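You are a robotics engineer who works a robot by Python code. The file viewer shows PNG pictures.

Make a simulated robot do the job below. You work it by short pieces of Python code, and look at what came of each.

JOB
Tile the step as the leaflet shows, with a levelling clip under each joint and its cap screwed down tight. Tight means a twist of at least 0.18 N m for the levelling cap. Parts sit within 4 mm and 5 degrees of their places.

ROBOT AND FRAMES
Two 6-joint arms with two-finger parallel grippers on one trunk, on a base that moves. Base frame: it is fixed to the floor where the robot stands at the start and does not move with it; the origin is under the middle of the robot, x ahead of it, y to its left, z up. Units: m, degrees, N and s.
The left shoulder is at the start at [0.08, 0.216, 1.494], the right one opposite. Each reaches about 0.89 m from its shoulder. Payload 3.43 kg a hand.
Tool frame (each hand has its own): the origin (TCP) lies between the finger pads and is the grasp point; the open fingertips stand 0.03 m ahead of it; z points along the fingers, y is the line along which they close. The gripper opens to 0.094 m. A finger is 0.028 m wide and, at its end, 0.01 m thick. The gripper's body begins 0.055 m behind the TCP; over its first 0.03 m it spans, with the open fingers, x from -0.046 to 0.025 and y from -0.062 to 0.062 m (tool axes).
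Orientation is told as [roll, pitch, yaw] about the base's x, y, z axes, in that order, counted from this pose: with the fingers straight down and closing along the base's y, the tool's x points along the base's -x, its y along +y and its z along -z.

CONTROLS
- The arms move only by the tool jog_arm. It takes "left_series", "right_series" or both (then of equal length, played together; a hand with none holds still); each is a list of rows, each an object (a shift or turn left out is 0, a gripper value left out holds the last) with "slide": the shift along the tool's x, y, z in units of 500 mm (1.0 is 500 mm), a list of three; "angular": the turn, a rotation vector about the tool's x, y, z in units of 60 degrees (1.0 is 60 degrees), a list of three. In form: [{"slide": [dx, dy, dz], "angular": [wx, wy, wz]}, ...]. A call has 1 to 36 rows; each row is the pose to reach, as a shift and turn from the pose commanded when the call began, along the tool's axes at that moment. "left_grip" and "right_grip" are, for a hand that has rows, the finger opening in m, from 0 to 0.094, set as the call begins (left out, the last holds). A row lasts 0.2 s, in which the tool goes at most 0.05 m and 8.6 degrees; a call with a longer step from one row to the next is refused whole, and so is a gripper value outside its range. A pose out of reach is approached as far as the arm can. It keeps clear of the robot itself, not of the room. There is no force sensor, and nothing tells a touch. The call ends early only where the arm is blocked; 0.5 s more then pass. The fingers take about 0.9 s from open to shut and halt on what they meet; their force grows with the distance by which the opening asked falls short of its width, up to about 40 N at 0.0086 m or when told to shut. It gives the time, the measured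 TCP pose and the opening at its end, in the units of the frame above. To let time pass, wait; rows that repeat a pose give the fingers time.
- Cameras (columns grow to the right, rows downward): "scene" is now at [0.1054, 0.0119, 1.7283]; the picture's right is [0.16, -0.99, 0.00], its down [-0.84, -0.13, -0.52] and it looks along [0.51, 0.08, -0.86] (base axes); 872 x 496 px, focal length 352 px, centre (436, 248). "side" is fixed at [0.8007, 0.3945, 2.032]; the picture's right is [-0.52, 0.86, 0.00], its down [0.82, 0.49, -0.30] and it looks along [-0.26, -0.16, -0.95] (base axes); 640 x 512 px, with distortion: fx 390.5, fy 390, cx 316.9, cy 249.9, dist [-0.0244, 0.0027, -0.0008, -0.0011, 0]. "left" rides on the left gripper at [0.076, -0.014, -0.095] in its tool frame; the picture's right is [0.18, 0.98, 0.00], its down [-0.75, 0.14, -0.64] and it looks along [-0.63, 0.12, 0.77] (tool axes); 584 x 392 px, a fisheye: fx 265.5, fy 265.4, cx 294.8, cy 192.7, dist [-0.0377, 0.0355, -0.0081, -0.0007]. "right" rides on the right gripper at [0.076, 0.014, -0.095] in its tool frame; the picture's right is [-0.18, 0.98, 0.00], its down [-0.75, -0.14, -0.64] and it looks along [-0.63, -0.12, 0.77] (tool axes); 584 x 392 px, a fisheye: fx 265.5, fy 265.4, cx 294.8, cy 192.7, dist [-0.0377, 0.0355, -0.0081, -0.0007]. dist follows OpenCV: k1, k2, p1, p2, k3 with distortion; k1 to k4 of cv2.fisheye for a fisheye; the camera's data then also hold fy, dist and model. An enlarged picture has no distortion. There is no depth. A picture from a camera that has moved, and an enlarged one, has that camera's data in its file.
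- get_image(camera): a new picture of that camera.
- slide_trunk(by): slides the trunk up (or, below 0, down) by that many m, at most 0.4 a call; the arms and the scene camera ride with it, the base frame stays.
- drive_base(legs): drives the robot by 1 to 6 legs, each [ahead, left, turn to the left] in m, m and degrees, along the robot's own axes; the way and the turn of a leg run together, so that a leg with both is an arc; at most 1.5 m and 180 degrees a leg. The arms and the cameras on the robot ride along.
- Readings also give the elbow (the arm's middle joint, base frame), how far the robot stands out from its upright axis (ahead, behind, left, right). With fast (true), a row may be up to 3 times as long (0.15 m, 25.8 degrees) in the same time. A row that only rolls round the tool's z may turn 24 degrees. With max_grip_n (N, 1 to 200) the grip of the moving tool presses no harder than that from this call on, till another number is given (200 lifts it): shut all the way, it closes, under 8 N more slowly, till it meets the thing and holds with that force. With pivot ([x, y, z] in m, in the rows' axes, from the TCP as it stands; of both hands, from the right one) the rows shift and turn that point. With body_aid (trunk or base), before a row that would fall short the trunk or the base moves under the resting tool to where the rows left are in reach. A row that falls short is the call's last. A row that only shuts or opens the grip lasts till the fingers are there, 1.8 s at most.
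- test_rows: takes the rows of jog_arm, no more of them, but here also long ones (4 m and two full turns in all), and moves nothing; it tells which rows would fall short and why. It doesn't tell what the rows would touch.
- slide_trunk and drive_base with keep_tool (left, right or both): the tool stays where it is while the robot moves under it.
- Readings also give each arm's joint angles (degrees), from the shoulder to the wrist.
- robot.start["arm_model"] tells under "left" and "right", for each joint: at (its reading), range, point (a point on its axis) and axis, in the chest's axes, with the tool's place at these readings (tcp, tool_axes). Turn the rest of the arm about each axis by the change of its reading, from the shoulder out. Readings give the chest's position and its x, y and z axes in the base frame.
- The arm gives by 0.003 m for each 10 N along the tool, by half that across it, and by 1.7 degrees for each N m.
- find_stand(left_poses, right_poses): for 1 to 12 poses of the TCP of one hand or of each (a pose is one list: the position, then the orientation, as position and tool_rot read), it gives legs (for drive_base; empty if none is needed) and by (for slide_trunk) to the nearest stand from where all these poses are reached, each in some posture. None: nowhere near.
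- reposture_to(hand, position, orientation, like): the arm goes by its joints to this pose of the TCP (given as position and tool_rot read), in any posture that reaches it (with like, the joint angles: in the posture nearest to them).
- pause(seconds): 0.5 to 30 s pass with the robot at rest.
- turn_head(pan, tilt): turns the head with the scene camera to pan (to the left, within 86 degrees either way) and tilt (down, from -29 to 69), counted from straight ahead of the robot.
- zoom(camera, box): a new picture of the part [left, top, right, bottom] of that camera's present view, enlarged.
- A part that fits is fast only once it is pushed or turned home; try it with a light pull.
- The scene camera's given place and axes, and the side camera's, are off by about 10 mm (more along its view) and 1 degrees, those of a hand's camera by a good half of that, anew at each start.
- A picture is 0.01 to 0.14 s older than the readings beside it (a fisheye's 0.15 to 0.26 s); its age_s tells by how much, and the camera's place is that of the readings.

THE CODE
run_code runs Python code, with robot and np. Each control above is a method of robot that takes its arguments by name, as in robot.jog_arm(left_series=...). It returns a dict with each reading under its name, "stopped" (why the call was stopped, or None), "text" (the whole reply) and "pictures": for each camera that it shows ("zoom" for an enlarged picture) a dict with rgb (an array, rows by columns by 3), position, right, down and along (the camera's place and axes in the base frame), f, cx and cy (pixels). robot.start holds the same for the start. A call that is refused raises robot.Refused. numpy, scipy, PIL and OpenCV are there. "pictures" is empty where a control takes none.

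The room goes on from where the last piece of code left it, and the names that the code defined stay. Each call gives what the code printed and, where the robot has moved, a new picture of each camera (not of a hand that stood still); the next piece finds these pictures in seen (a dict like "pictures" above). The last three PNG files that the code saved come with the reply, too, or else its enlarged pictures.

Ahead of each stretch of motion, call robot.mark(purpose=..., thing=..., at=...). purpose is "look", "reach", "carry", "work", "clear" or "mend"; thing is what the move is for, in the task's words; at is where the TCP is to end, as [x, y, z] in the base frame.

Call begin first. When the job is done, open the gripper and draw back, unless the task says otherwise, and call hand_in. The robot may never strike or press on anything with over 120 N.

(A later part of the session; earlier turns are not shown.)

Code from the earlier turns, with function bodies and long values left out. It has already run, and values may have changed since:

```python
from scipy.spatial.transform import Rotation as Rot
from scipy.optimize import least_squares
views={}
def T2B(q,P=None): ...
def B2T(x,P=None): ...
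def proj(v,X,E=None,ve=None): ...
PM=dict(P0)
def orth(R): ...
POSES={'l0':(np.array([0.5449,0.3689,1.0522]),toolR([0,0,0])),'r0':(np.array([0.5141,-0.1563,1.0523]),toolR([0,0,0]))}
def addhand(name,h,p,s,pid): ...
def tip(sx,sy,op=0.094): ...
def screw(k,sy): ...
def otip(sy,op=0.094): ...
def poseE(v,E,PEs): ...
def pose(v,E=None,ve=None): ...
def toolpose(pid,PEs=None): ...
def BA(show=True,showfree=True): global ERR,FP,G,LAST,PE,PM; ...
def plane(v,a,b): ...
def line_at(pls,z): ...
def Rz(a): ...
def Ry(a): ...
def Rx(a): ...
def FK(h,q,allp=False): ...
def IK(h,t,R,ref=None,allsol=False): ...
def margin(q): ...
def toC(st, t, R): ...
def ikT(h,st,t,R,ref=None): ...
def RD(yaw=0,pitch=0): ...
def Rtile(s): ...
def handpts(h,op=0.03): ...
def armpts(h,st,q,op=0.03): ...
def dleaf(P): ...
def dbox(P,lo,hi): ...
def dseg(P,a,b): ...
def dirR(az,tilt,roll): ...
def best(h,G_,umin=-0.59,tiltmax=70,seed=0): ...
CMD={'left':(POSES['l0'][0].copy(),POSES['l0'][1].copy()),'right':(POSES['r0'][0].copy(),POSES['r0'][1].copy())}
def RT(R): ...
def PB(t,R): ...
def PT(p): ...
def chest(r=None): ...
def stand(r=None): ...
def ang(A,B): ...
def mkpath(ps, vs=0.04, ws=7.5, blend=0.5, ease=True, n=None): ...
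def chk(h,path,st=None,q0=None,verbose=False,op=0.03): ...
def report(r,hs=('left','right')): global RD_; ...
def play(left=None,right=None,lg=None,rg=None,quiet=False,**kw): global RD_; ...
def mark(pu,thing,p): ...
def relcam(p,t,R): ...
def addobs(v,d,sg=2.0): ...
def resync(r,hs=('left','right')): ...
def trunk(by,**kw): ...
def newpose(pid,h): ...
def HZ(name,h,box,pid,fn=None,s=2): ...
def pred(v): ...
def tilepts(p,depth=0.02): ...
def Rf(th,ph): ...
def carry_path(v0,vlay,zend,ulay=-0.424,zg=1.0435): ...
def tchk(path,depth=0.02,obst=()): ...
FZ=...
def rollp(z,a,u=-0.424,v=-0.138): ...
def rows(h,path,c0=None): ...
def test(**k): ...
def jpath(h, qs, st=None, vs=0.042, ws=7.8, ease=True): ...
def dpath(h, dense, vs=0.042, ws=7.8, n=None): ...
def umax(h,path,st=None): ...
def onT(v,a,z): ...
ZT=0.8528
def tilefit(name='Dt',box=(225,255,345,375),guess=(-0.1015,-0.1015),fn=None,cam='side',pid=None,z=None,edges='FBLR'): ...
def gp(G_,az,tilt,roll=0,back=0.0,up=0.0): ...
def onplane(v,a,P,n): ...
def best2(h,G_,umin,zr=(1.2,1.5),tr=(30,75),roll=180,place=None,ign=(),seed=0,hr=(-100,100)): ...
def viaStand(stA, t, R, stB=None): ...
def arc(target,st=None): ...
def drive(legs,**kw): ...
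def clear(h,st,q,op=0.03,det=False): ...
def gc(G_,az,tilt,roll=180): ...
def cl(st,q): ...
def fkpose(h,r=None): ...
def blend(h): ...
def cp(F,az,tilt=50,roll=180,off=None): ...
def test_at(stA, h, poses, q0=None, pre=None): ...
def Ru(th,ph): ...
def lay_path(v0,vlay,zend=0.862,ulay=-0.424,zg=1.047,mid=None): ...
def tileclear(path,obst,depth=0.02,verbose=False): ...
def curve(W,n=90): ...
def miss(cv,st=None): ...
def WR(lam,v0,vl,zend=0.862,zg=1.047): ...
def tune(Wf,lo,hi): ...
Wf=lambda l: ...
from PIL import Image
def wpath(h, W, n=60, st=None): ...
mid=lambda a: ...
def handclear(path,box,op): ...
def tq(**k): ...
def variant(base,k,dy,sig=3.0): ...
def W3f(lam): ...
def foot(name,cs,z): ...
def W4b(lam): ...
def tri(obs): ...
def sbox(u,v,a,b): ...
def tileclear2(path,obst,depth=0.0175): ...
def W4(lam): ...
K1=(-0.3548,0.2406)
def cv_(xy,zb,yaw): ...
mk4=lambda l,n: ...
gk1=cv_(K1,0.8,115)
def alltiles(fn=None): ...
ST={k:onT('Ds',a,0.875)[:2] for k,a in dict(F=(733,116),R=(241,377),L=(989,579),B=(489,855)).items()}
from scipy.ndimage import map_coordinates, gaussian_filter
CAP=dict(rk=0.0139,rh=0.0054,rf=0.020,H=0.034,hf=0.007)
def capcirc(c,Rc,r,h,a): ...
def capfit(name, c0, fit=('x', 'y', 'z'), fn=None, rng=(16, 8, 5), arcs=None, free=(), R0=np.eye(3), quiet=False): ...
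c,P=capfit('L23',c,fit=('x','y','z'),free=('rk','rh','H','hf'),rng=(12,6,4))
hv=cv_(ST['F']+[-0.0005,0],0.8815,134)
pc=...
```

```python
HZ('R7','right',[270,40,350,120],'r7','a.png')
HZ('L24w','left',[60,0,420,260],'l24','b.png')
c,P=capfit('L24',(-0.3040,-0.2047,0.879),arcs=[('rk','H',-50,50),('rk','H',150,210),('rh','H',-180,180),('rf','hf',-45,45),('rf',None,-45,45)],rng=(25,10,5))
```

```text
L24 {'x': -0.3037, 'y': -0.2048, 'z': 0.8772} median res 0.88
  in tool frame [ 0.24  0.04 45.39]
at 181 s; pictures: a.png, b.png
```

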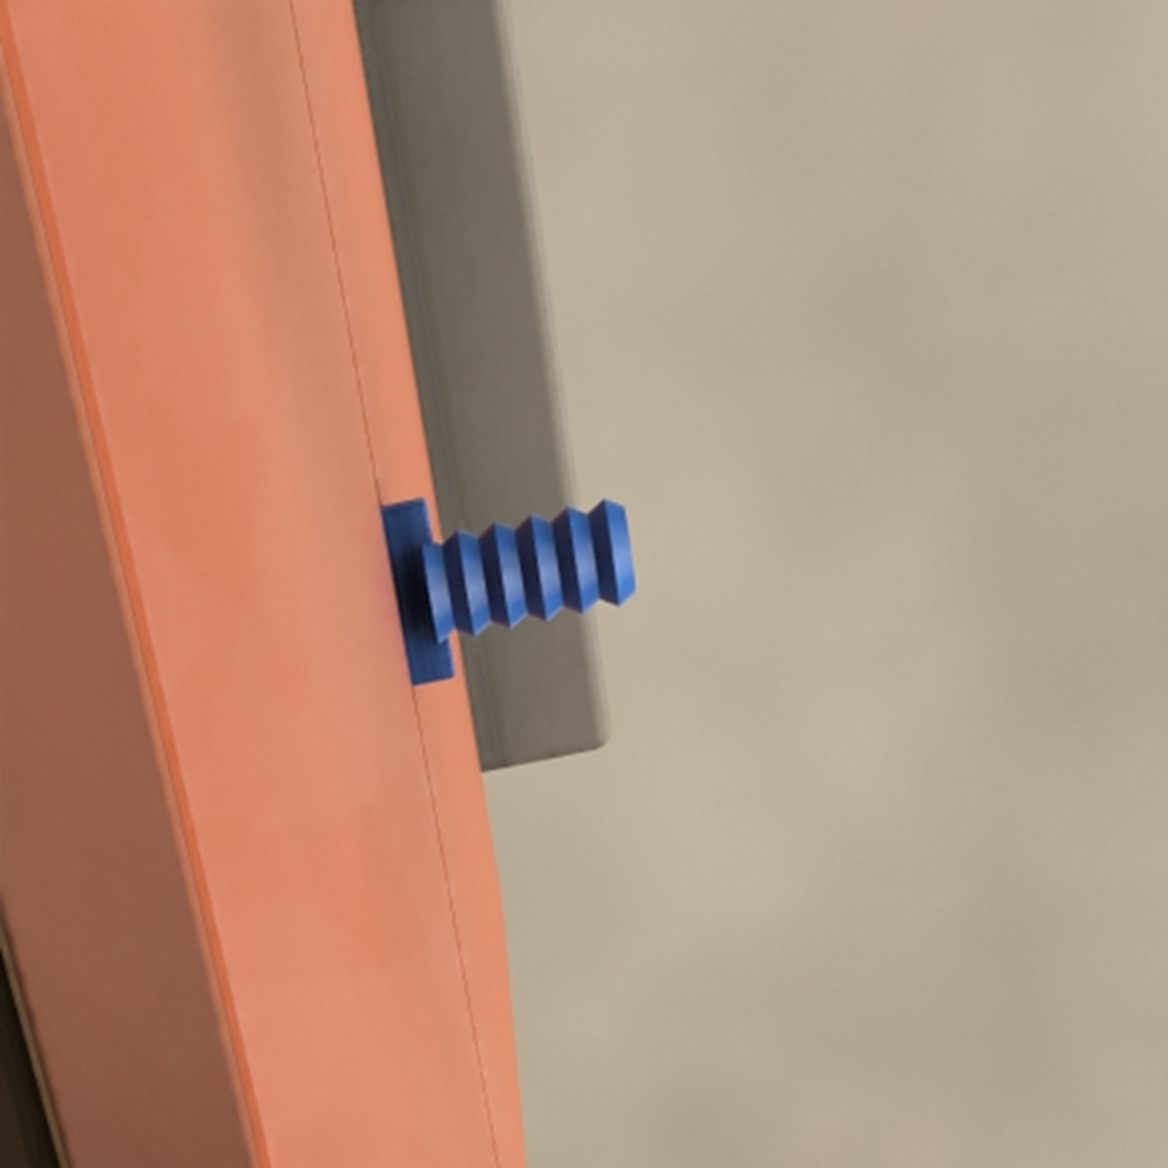

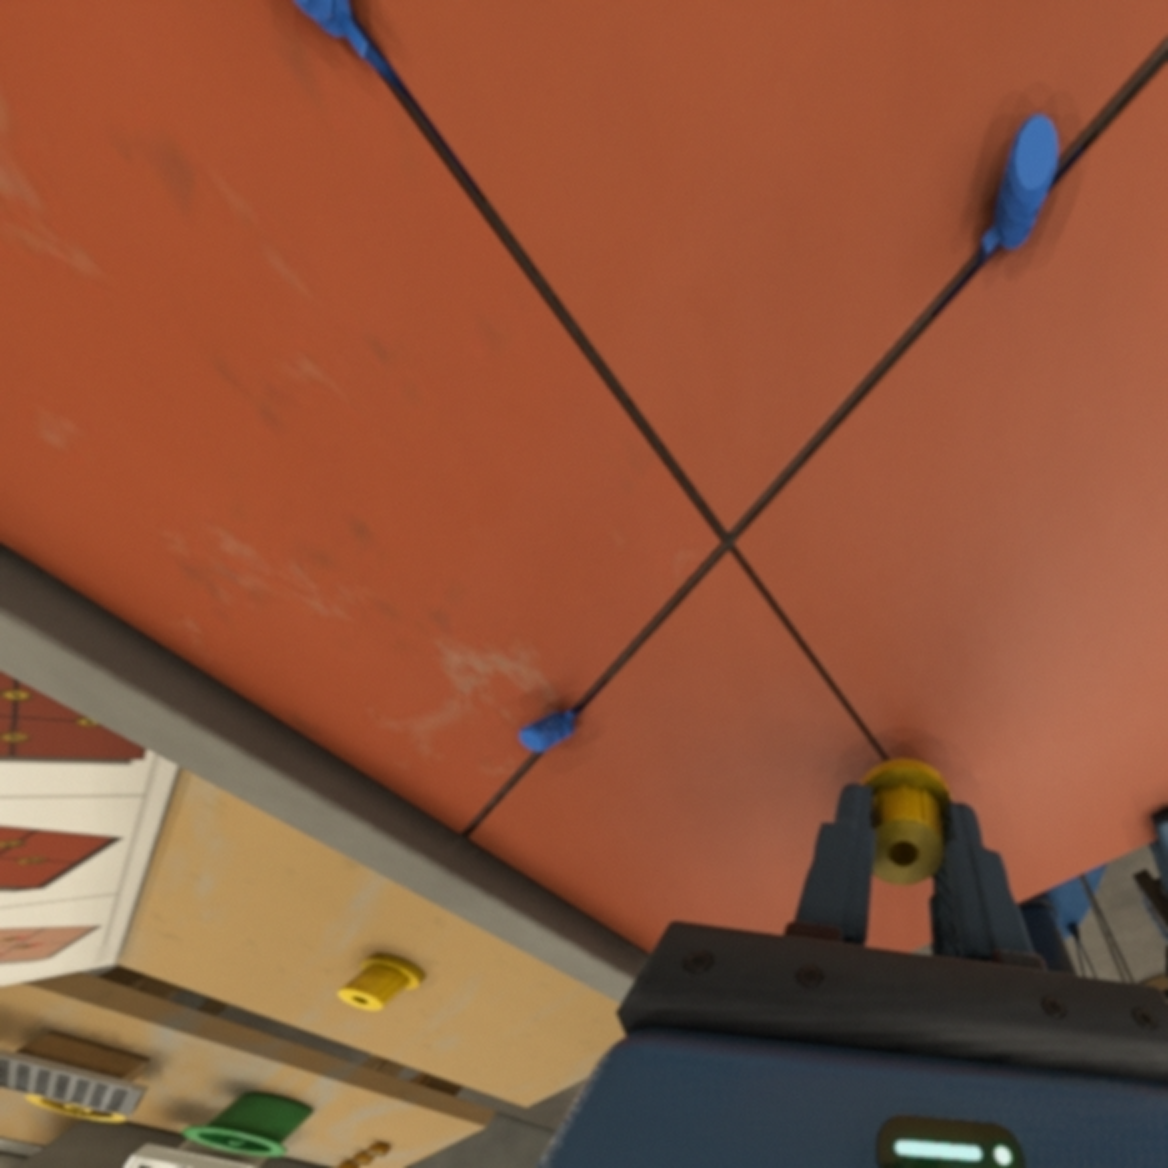

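```python
JL=[(1,-0.20285,-0.40,-0.21),(1,-0.20315,-0.195,-0.005),(0,-0.20275,-0.195,-0.005),(0,-0.20335,-0.40,-0.21)]
def jointfit(names,pts=(),prior_rot=0.15,verbose=True):
    # fits the error of the hand's pose (shift, small turn about the TCP) to the dark joint lines; pts: (view,pixel,table point)
    from scipy.optimize import least_squares
    t0=POSES[views[names[0]]['pid']][0]; x=np.zeros(6)
    def pr(n,X,x):
        Xb=np.array([T2B(q) for q in np.atleast_2d(X)]); Rm=Rot.from_rotvec(x[3:]).as_matrix()
        return proj(n,(Xb-t0-x[:3])@Rm+t0)
    for w in(0.006,0.004):
        ob=[]
        for n in names:
            v=views[n]; im=gaussian_filter(v['p']['rgb'].astype(np.float32),(0.6,0.6,0)); s=v['s']; H,W=im.shape[:2]; o,Rc=pose(v)
            for ax,c,lo,hi in JL:
                for a in np.arange(lo,hi,0.006):
                    if min(abs(a+0.1015),abs(a+0.3045))<0.024: continue
                    d=np.arange(-w,w,0.0001); q=np.zeros((len(d),3)); q[:,2]=ZT; q[:,ax]=c+d; q[:,1-ax]=a
                    if (T2B(q[0])-o)@Rc[:,2]<0.03: continue
                    uv=pr(n,q,x); p=(uv+0.5)/s-0.5
                    if p.min()<1 or p[:,0].max()>W-2 or p[:,1].max()>H-2: continue
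                    r,g,b=[map_coordinates(im[...,k],[p[:,1],p[:,0]],order=1) for k in range(3)]
                    if min(r[0]-g[0],r[-1]-g[-1])<35 or min(g[0]/r[0],g[-1]/r[-1])>0.75 or max(b[0]/g[0],b[-1]/g[-1])<0.4: continue
                    dk=np.linspace(r[:4].mean(),r[-4:].mean(),len(r))-r
                    if dk.max()<25: continue
                    wg=np.clip(dk-0.4*dk.max(),0,0.3*dk.max()); i=(wg*np.arange(len(r))).sum()/wg.sum(); e=np.array([np.interp(i,np.arange(len(r)),uv[:,k]) for k in(0,1)])
                    X=q[0].copy(); X[ax]=c; X2=X.copy(); X2[1-ax]+=0.001; tt=pr(n,X2,x)[0]-pr(n,X,x)[0]; nn=np.array([tt[1],-tt[0]])/np.linalg.norm(tt); sc=abs((uv[-1]-uv[0])@nn)/(2*w)
                    ob.append((n,X,e,nn/sc))
        def res(x):
            r=[((pr(n,X,x)[0]-e)@nn)/0.0002 for n,X,e,nn in ob]
            for n,px,X in pts: r+=list((pr(n,X,x)[0]-px)/1.5)
            return np.concatenate([r,np.degrees(x[3:])/prior_rot,x[:3]/0.004])
        f=least_squares(res,x,loss='cauchy',x_scale=0.001); x=f.x
    Y=Rz(-PM['yaw'])
    if verbose: print('n',len(ob),'shift',(Y@x[:3]*1000).round(2),'rot',(Y@np.degrees(x[3:])).round(2),'res mm',(np.median(np.abs(f.fun[:len(ob)]))*0.2).round(2),'true TCP',B2T(t0+x[:3]).round(4))
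    Rm=Rot.from_rotvec(x[3:]).as_matrix()
    return lambda X:B2T(t0+x[:3]+Rm@(T2B(X)-t0))
cor=jointfit(['L24w','L24']); print(cor(c).round(4), ST['F'])
cor=jointfit(['L24w','L24'],pts=[('L24w',(1036,152),(*ST['R'],0.875)),('L24w',(531,738),(*ST['L'],0.875))]); print(cor(c).round(4))
HZ('R7','right',[225,0,345,60],'r7','a.png')
```

```text
n 64 shift [-1.02  1.38  1.25] rot [-0.05  0.06  0.04] res mm 0.08 true TCP [-0.3051 -0.2033  0.9238]
[-0.3048 -0.2035  0.8785] [-0.3046 -0.2024]
n 64 shift [-0.88  1.54  0.48] rot [-0.02  0.06  0.04] res mm 0.08 true TCP [-0.3049 -0.2031  0.9231]
[-0.3047 -0.2033  0.8777]
at 181 s; pictures: a.png
```

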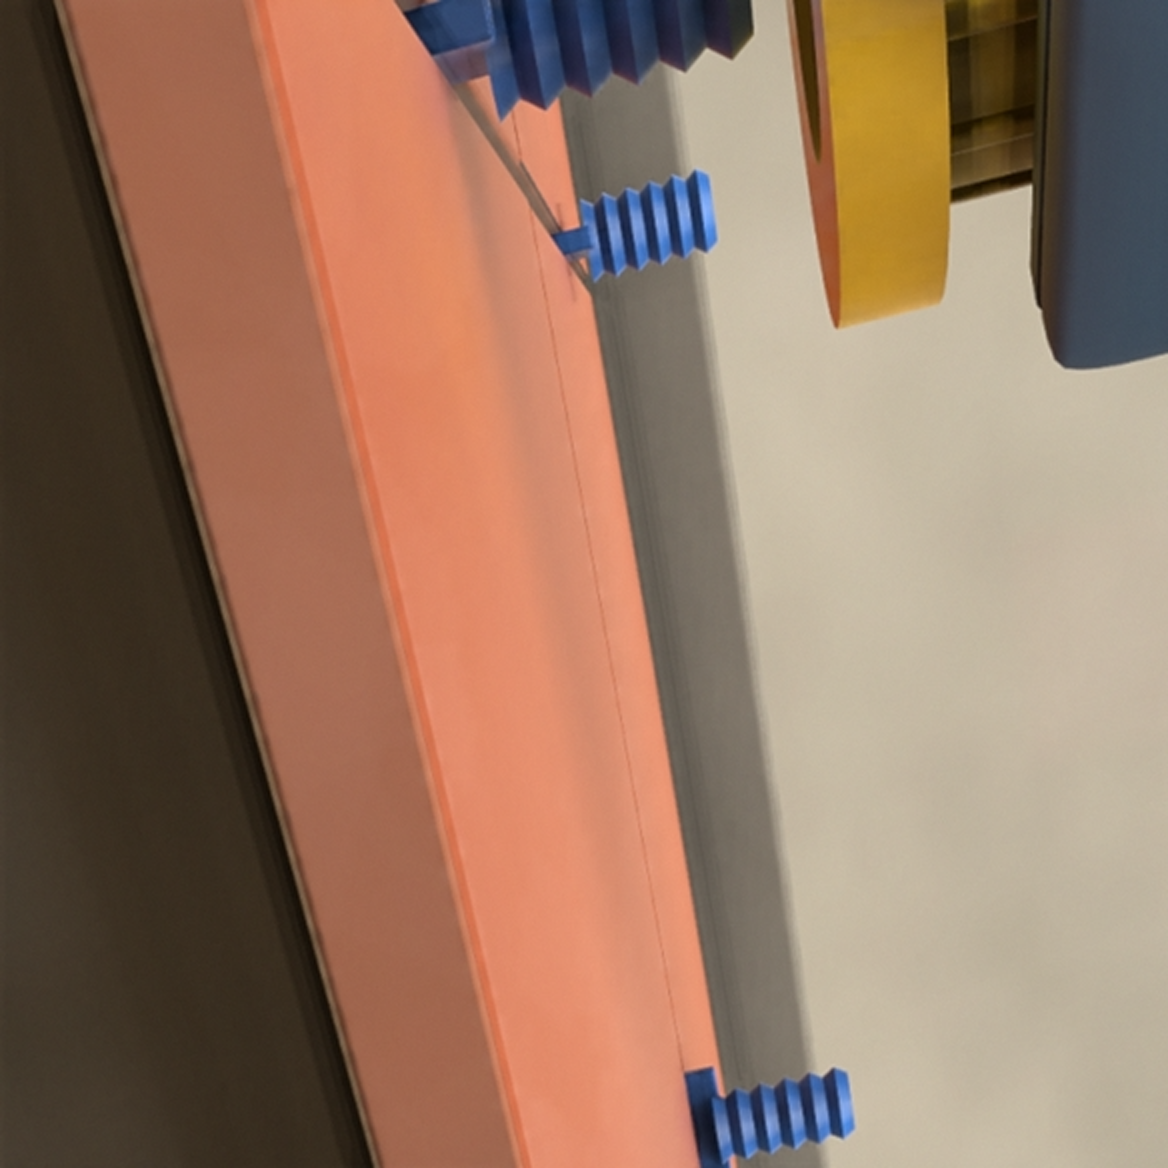

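```python
HZ('R7','right',[225,0,375,14],'r7','a.png')
```

```text
at 181 s; pictures: a.png
```

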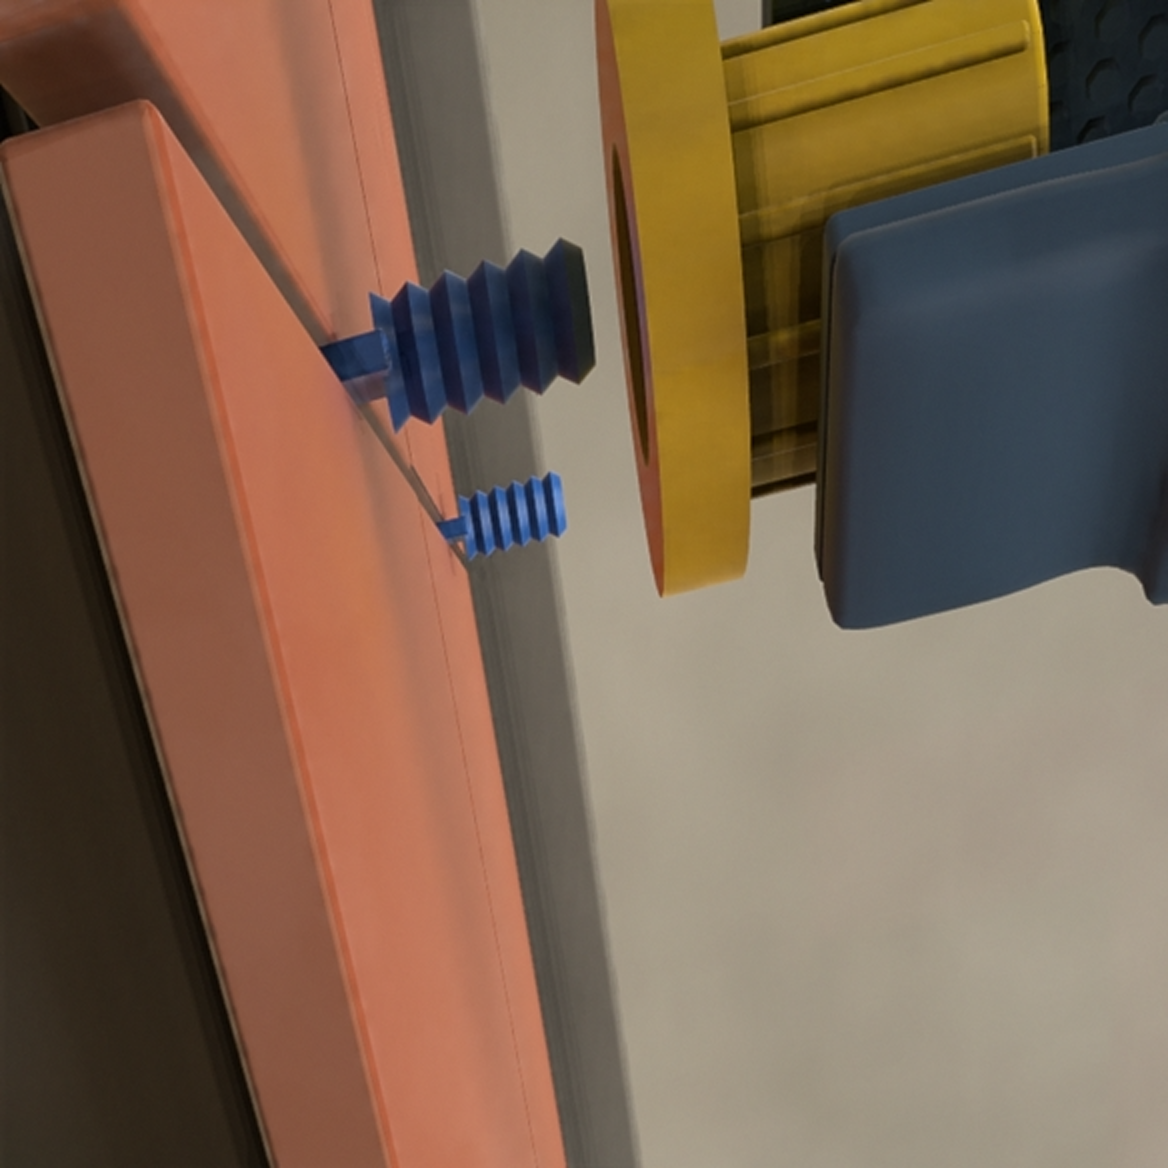

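```python
xyF=ST['F']+[-0.0005,0.0007]
def look(n,pid,rp='r7'):
    HZ('R7','right',[225,0,375,14],rp,'a.png'); HZ(n,'left',[245,80,355,205],pid,'b.png'); HZ(n+'w','left',[60,0,420,260],pid)
    t=PT(CMD['left'])[0]
    c,P=capfit(n,onT(n,(580,833),t[2]-0.0125)-[0,0,0.034],arcs=[('rk','H',-50,50),('rk','H',150,210),('rh','H',-180,180),('rf','hf',-45,45),('rf',None,-45,45)],rng=(25,10,5))
    cor=jointfit([n+'w',n]); print('cap underside',cor(c).round(4))
e=cv_(xyF,0.868,134)
mark('carry','levelling cap',cv_(xyF,0.858,134)); play(left=mkpath([CMD['left'],cv_(xyF,0.879,134),e],vs=[0.003,0.005]))
look('L25','l25')
```

```text
left cmdT [-0.3051 -0.2017  0.911 ] read-cmd [ 1.4  0.7 -0.4] rot [-0.14  0.   -0.06] fk-cmd [ 1.1 -0.5 -0.3] [-0.08  0.02  0.01] open 0.0266 q [-29.4, 36.2, 0.0, 61.7, 0.1, -97.9, 168.1]
t 183.1 stand [-0.8678 -0.0945 -4.6805  1.3785]
L25 {'x': -0.3039, 'y': -0.2009, 'z': 0.8645} median res 0.87
  in tool frame [-0.22 -0.05 46.05]
n 62 shift [-0.96 -1.99  0.35] rot [ 0.41 -0.17  0.01] res mm 0.07 true TCP [-0.3047 -0.203   0.911 ]
cap underside [-0.3047 -0.2025  0.8649]
at 183 s; pictures: scene, left, side, a.png, b.png
```

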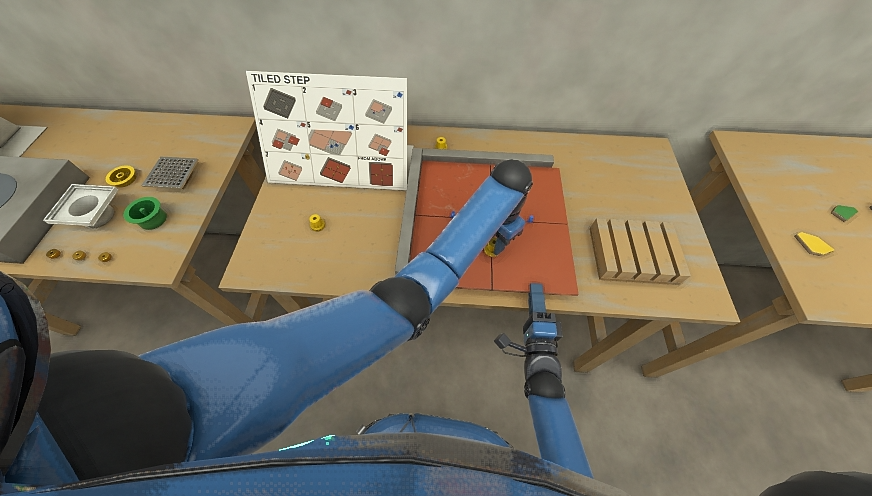

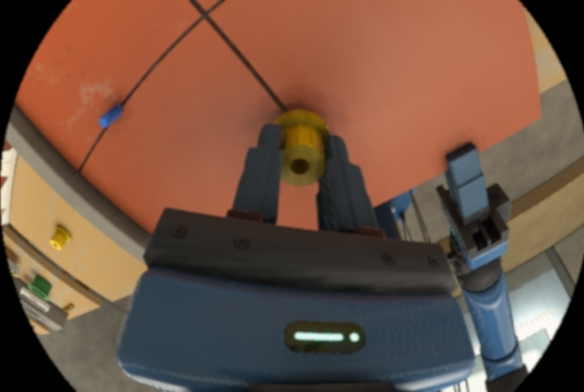

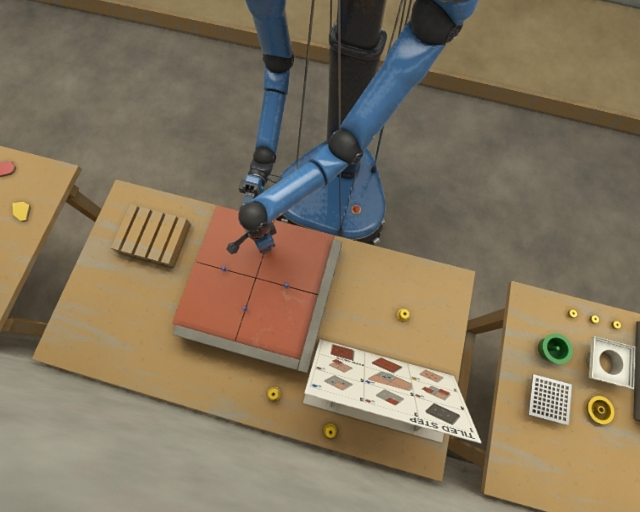

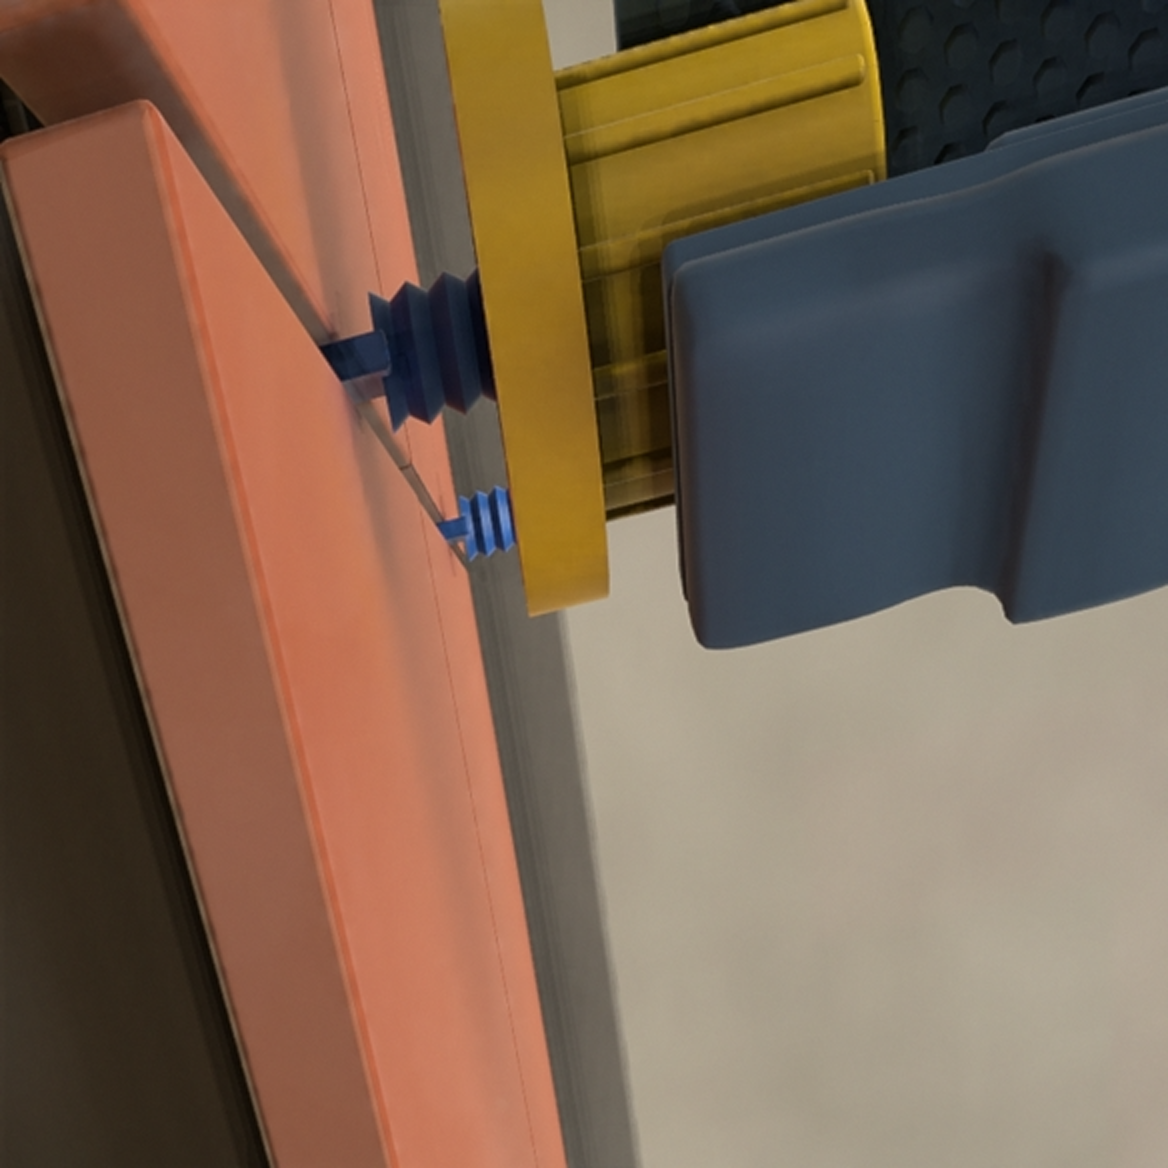

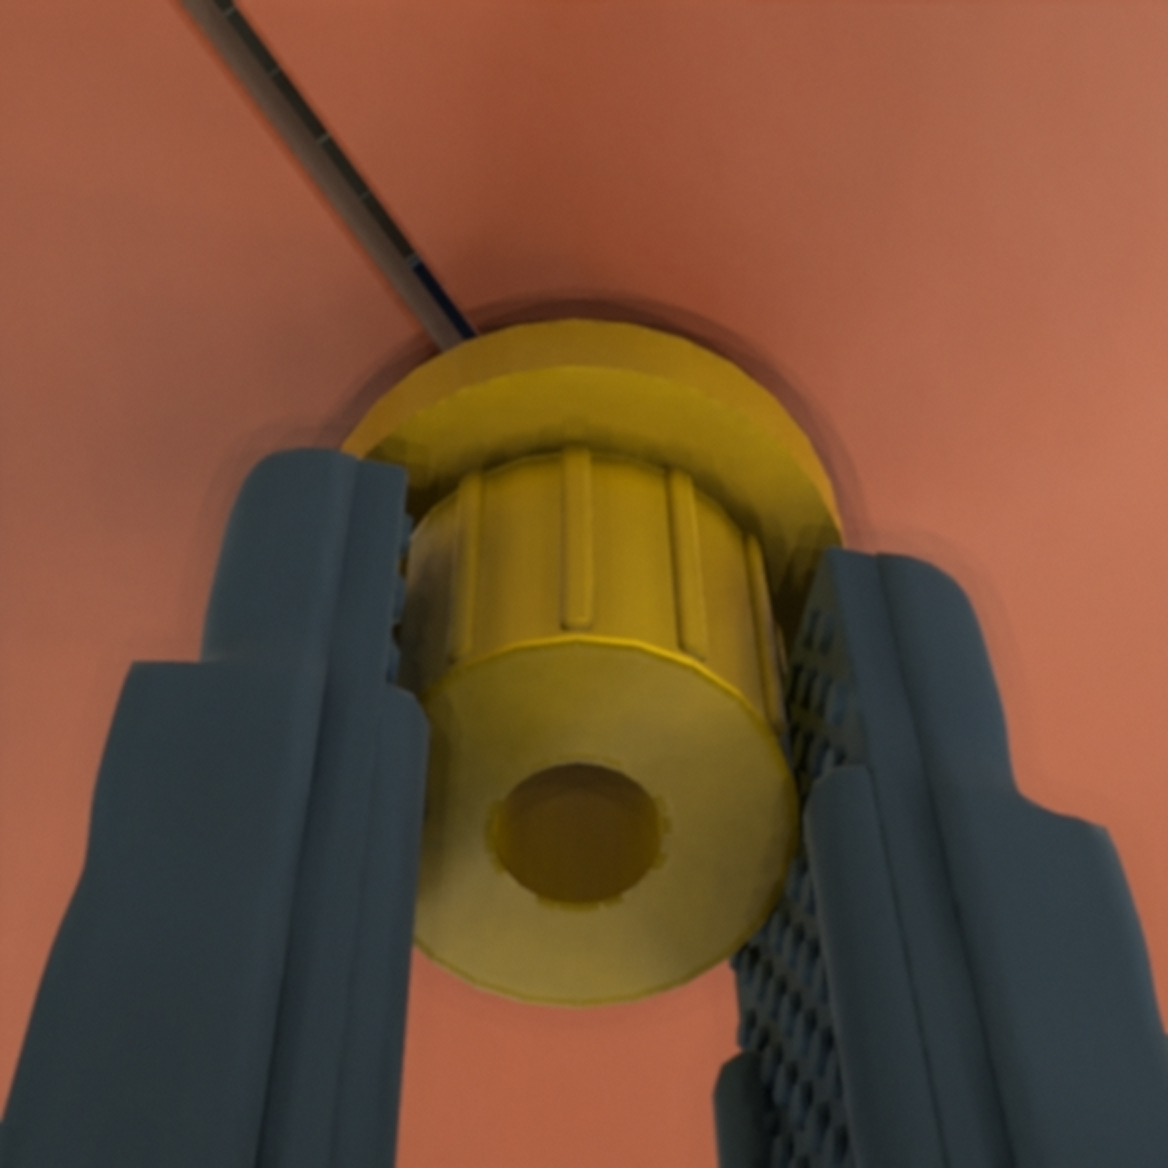

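```python
e=cv_(xyF,0.865,134)
play(left=[e]); look('L26','l26')
```

```text
left cmdT [-0.3051 -0.2017  0.908 ] read-cmd [ 1.1 -1.9  3.5] rot [ 0.28 -0.15 -0.06] fk-cmd [ 1.1 -1.6  2.9] [ 0.1  -0.25 -0.05] open 0.0266 q [-29.6, 36.3, 0.0, 61.5, -0.2, -97.7, 168.2]
t 183.9 stand [-0.8682 -0.0944 -4.6793  1.3786]
L26 {'x': -0.3042, 'y': -0.2034, 'z': 0.8654} median res 0.6
  in tool frame [-0.14  0.18 46.06]
n 62 shift [-1.27  0.02  0.68] rot [-0.02  0.01  0.06] res mm 0.06 true TCP [-0.3053 -0.2036  0.9122]
cap underside [-0.3054 -0.2034  0.8661]
at 184 s; pictures: scene, side, a.png, b.png
```

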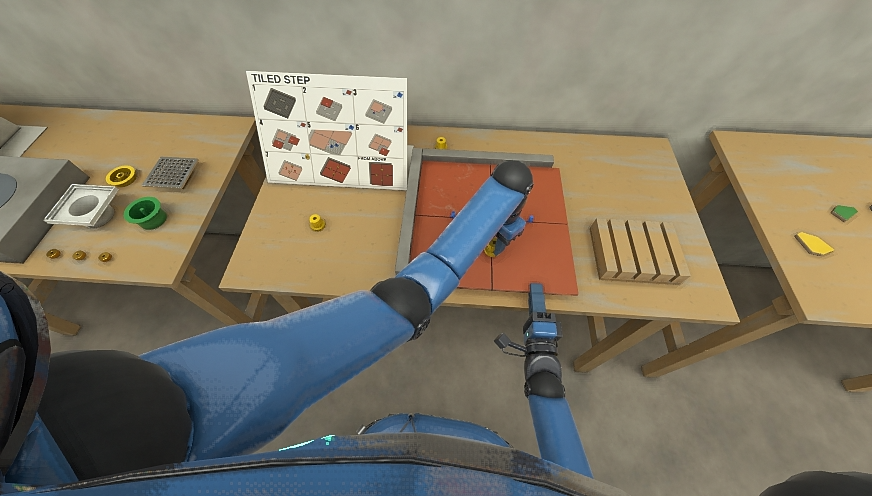

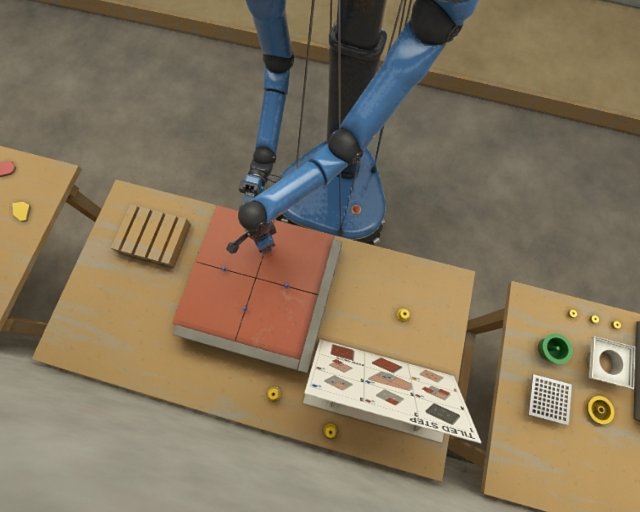

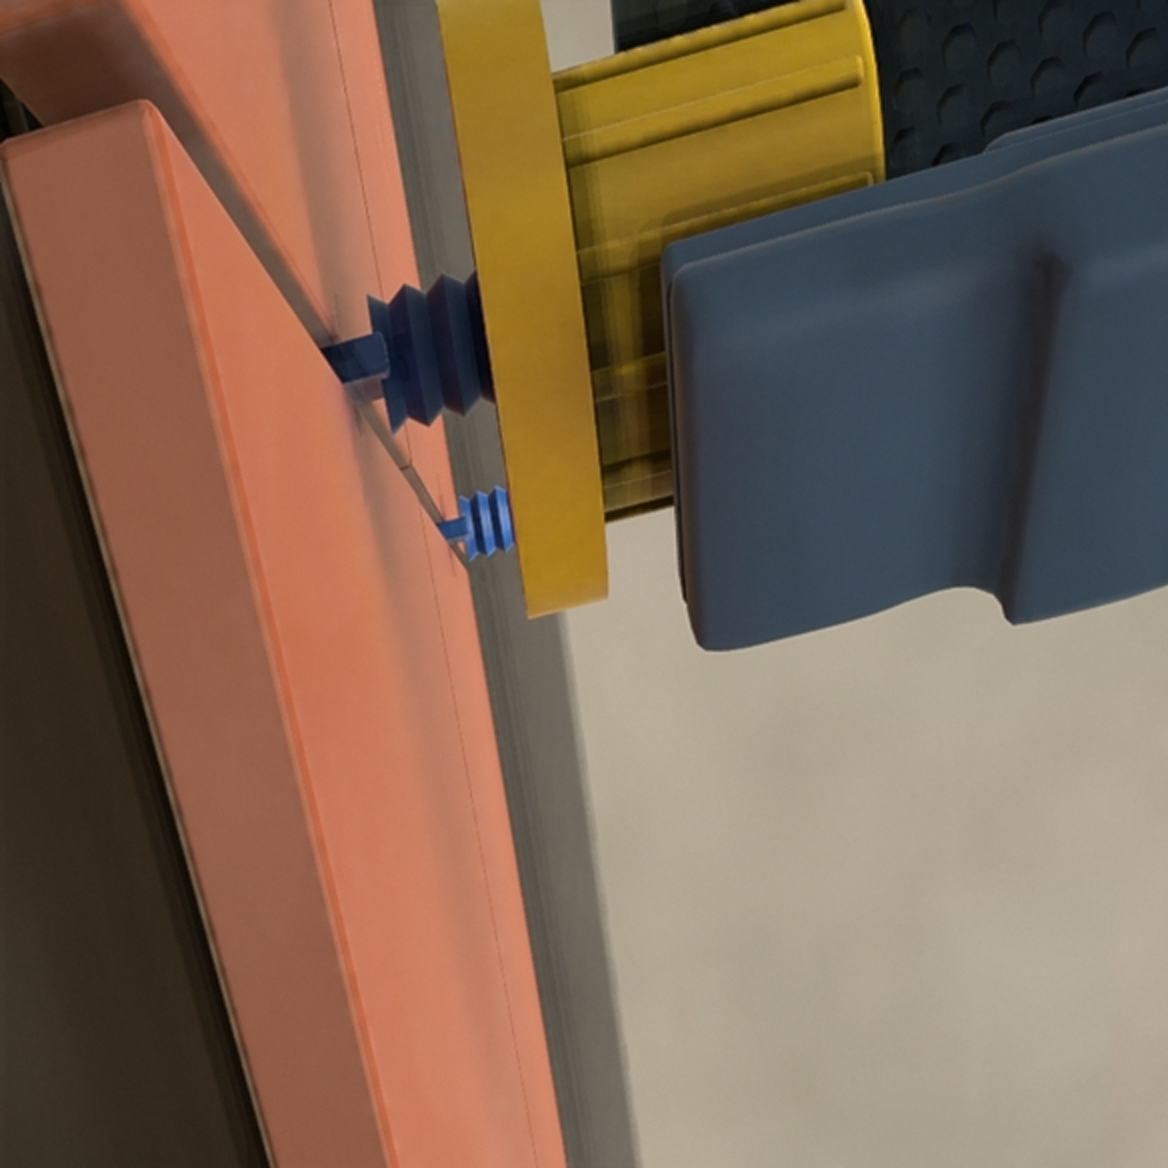

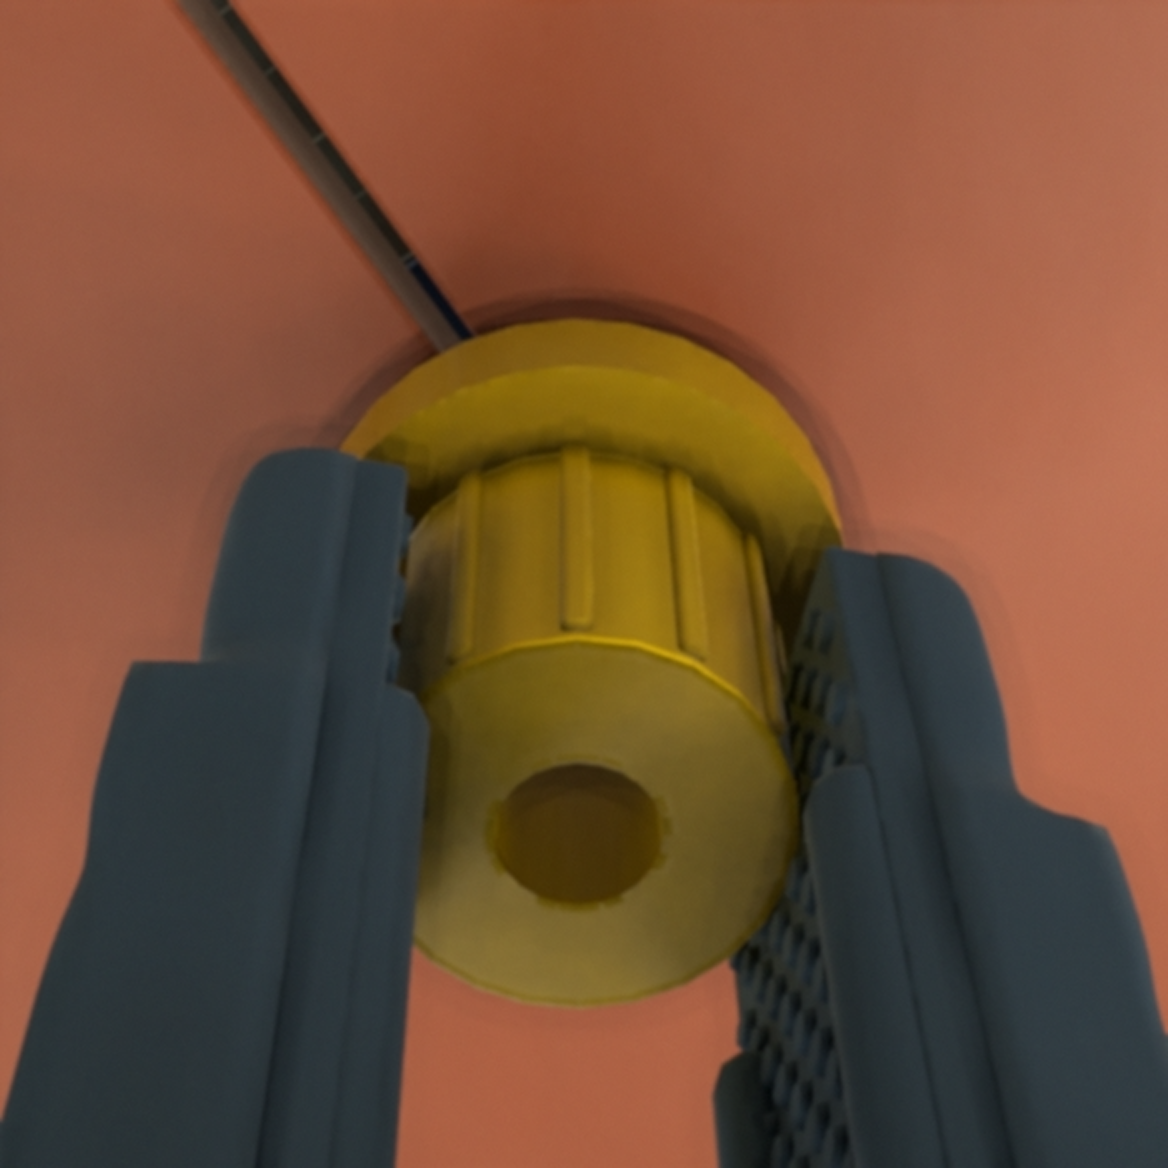

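```python
def turn(xy,z0,z1,y0,y1,step=20.,off=(0,0)):
    T=abs(y1-y0)/step; N=int(np.ceil(T+1)); tt=np.linspace(0,N,N*20+1); v=np.minimum(1,np.minimum(tt+0.01,N-tt+0.01)/1.0); s=np.concatenate([[0],np.cumsum((v[1:]+v[:-1])/2)]); s=s[20::20]/s[-1]
    return [PB(np.array([xy[0],xy[1],z0+(z1-z0)*a+0.043])-RD(y0+(y1-y0)*a)@np.array([off[0],off[1],0]),RD(y0+(y1-y0)*a)) for a in s]
tp=turn(xyF,0.865,0.865,134,14)
if test(left=tp):
    mark('work','levelling cap',tp[-1]); play(left=tp)
    HZ('R7','right',[225,0,375,14],'r7','a.png'); HZ('L27','left',[245,80,355,205],'l27','b.png')
```

```text
every row is in reach
left cmdT [-0.3051 -0.2017  0.908 ] read-cmd [ 2.7 -1.   2. ] rot [ 0.17  0.15 -0.06] fk-cmd [ 1.3 -1.5  1.3] [ 0.17  0.19 -0.18] open 0.0266 q [-29.5, 36.6, 0.0, 60.7, 0.0, -97.6, 48.0]
t 186.3 stand [-0.8682 -0.0945 -4.6805  1.3785]
at 186 s; pictures: scene, left, side, a.png, b.png
```

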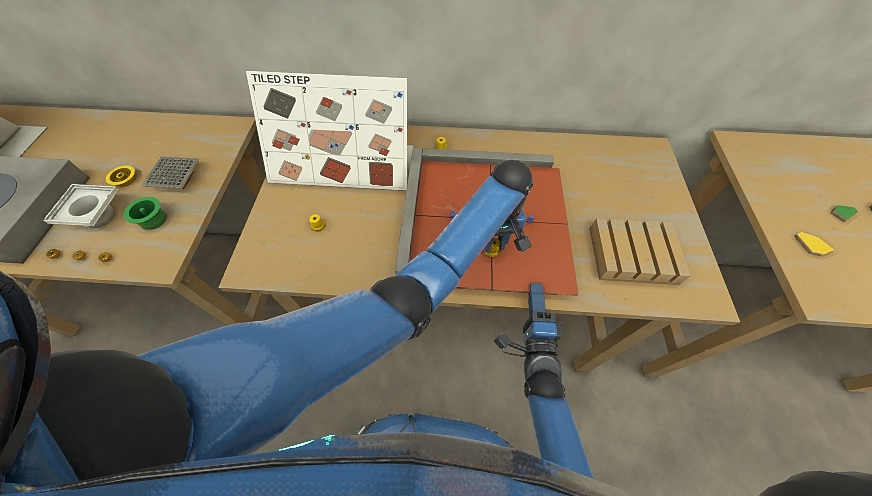

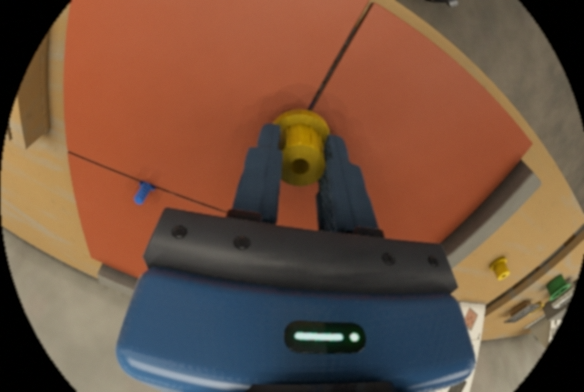

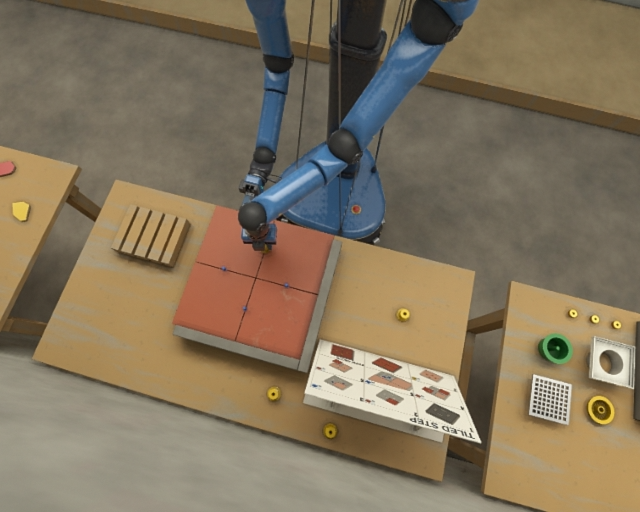

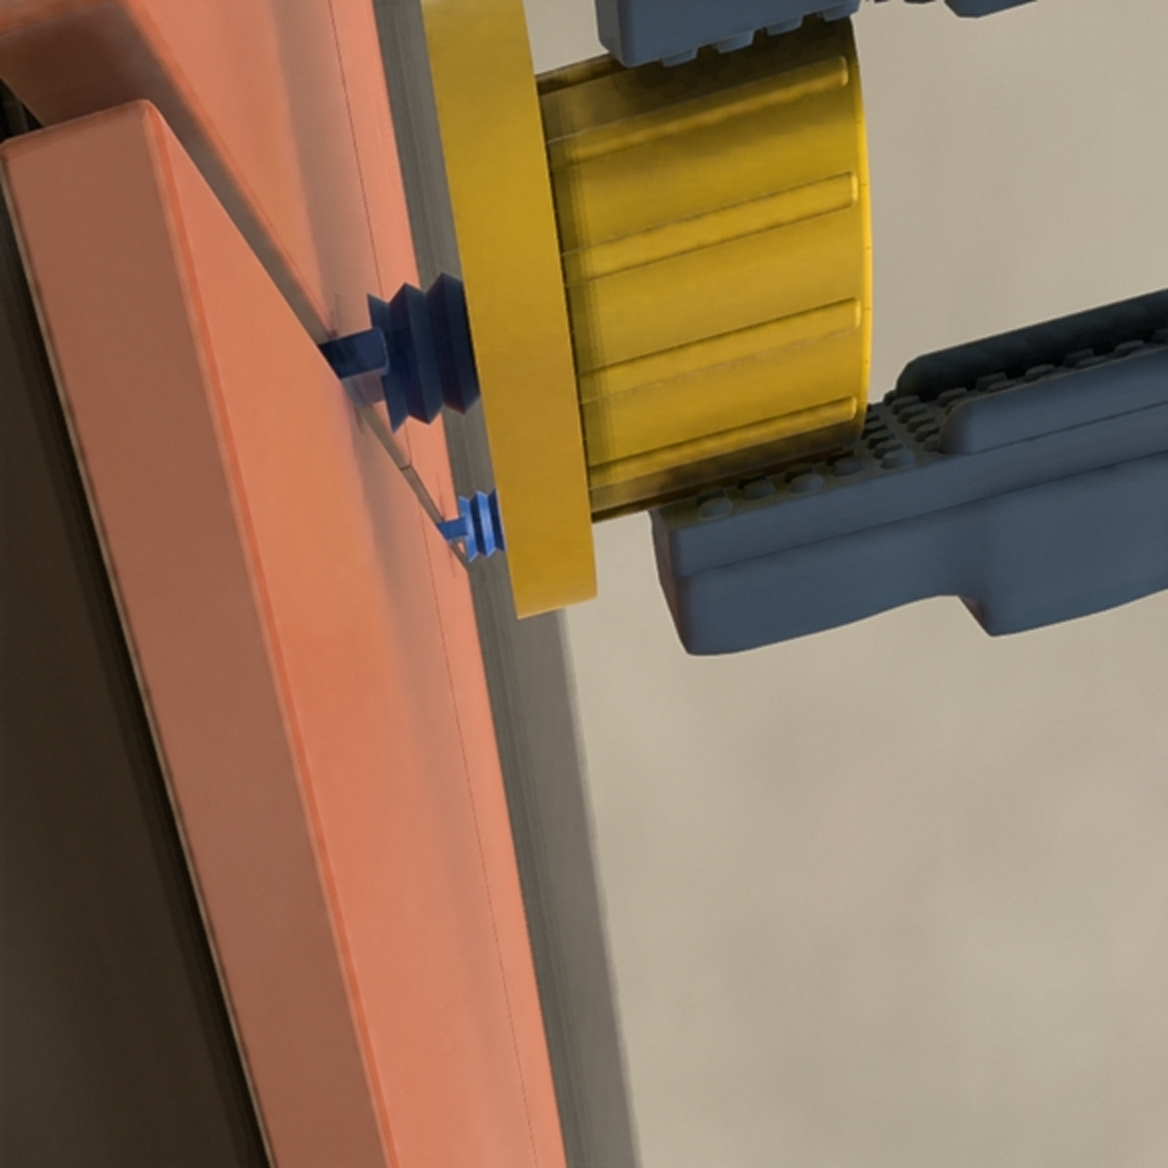

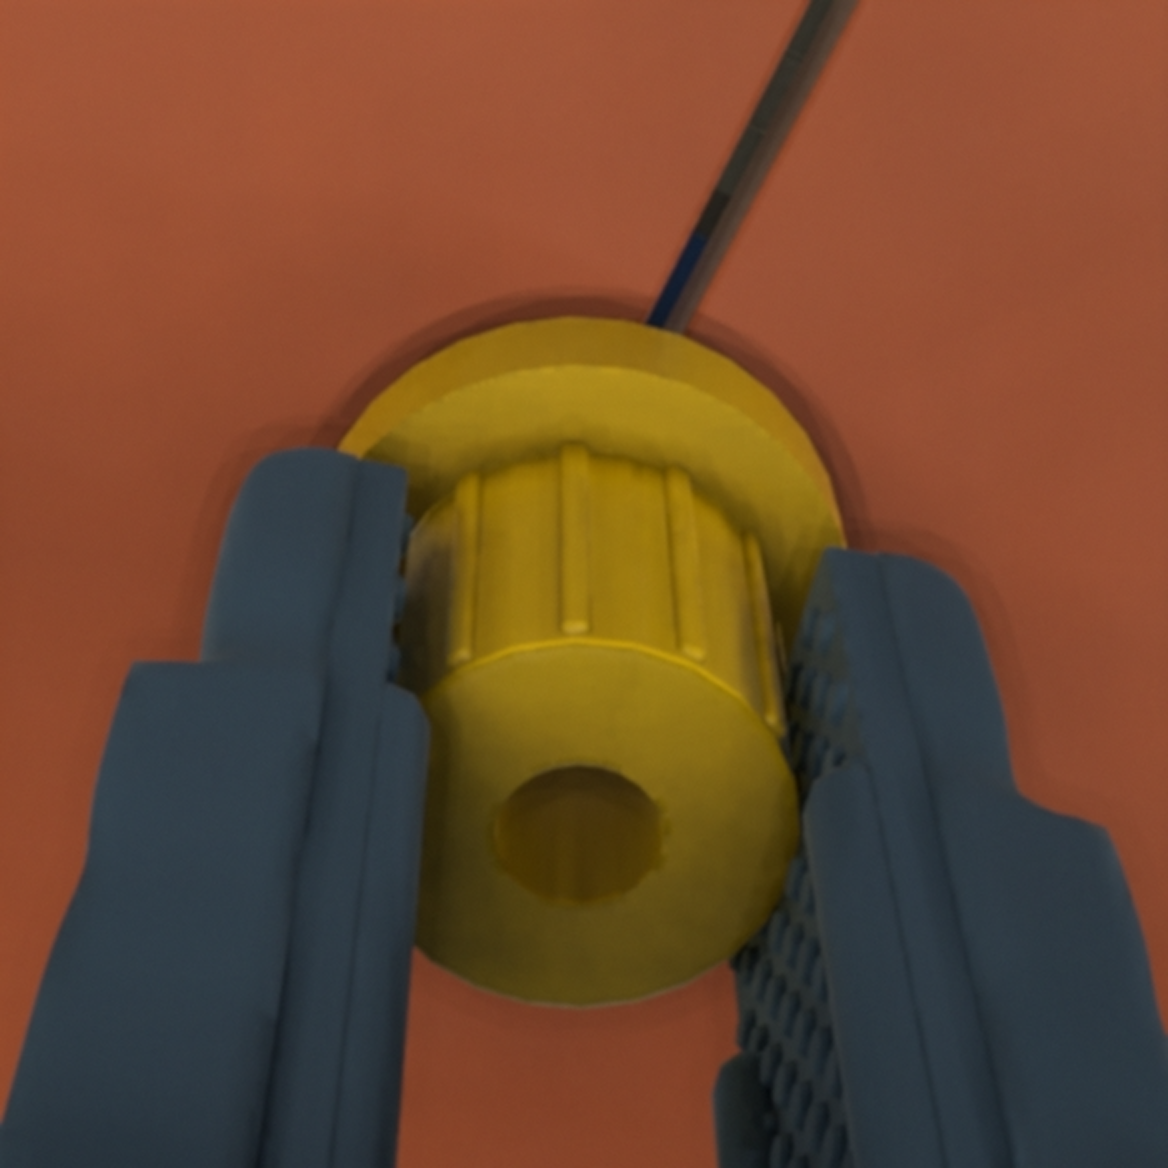

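```python
tp=turn(xyF,0.865,0.864,14,-203,step=23)
if test(left=tp):
    mark('work','levelling cap',tp[-1]); play(left=tp)
    HZ('R7','right',[225,0,375,14],'r7','a.png'); HZ('L28','left',[245,80,355,205],'l28','b.png')
```

```text
every row is in reach
left cmdT [-0.3051 -0.2017  0.907 ] read-cmd [ 1.6 -1.1  0.5] rot [-0.08 -0.18 -0.06] fk-cmd [ 0.5 -0.7  0.1] [-0.06 -0.12  0.02] open 0.0266 q [-29.5, 36.0, 0.0, 61.4, 0.0, -97.3, -168.8]
t 189.5 stand [-0.8677 -0.0944 -4.6805  1.3785]
at 189 s; pictures: scene, left, side, a.png, b.png
```

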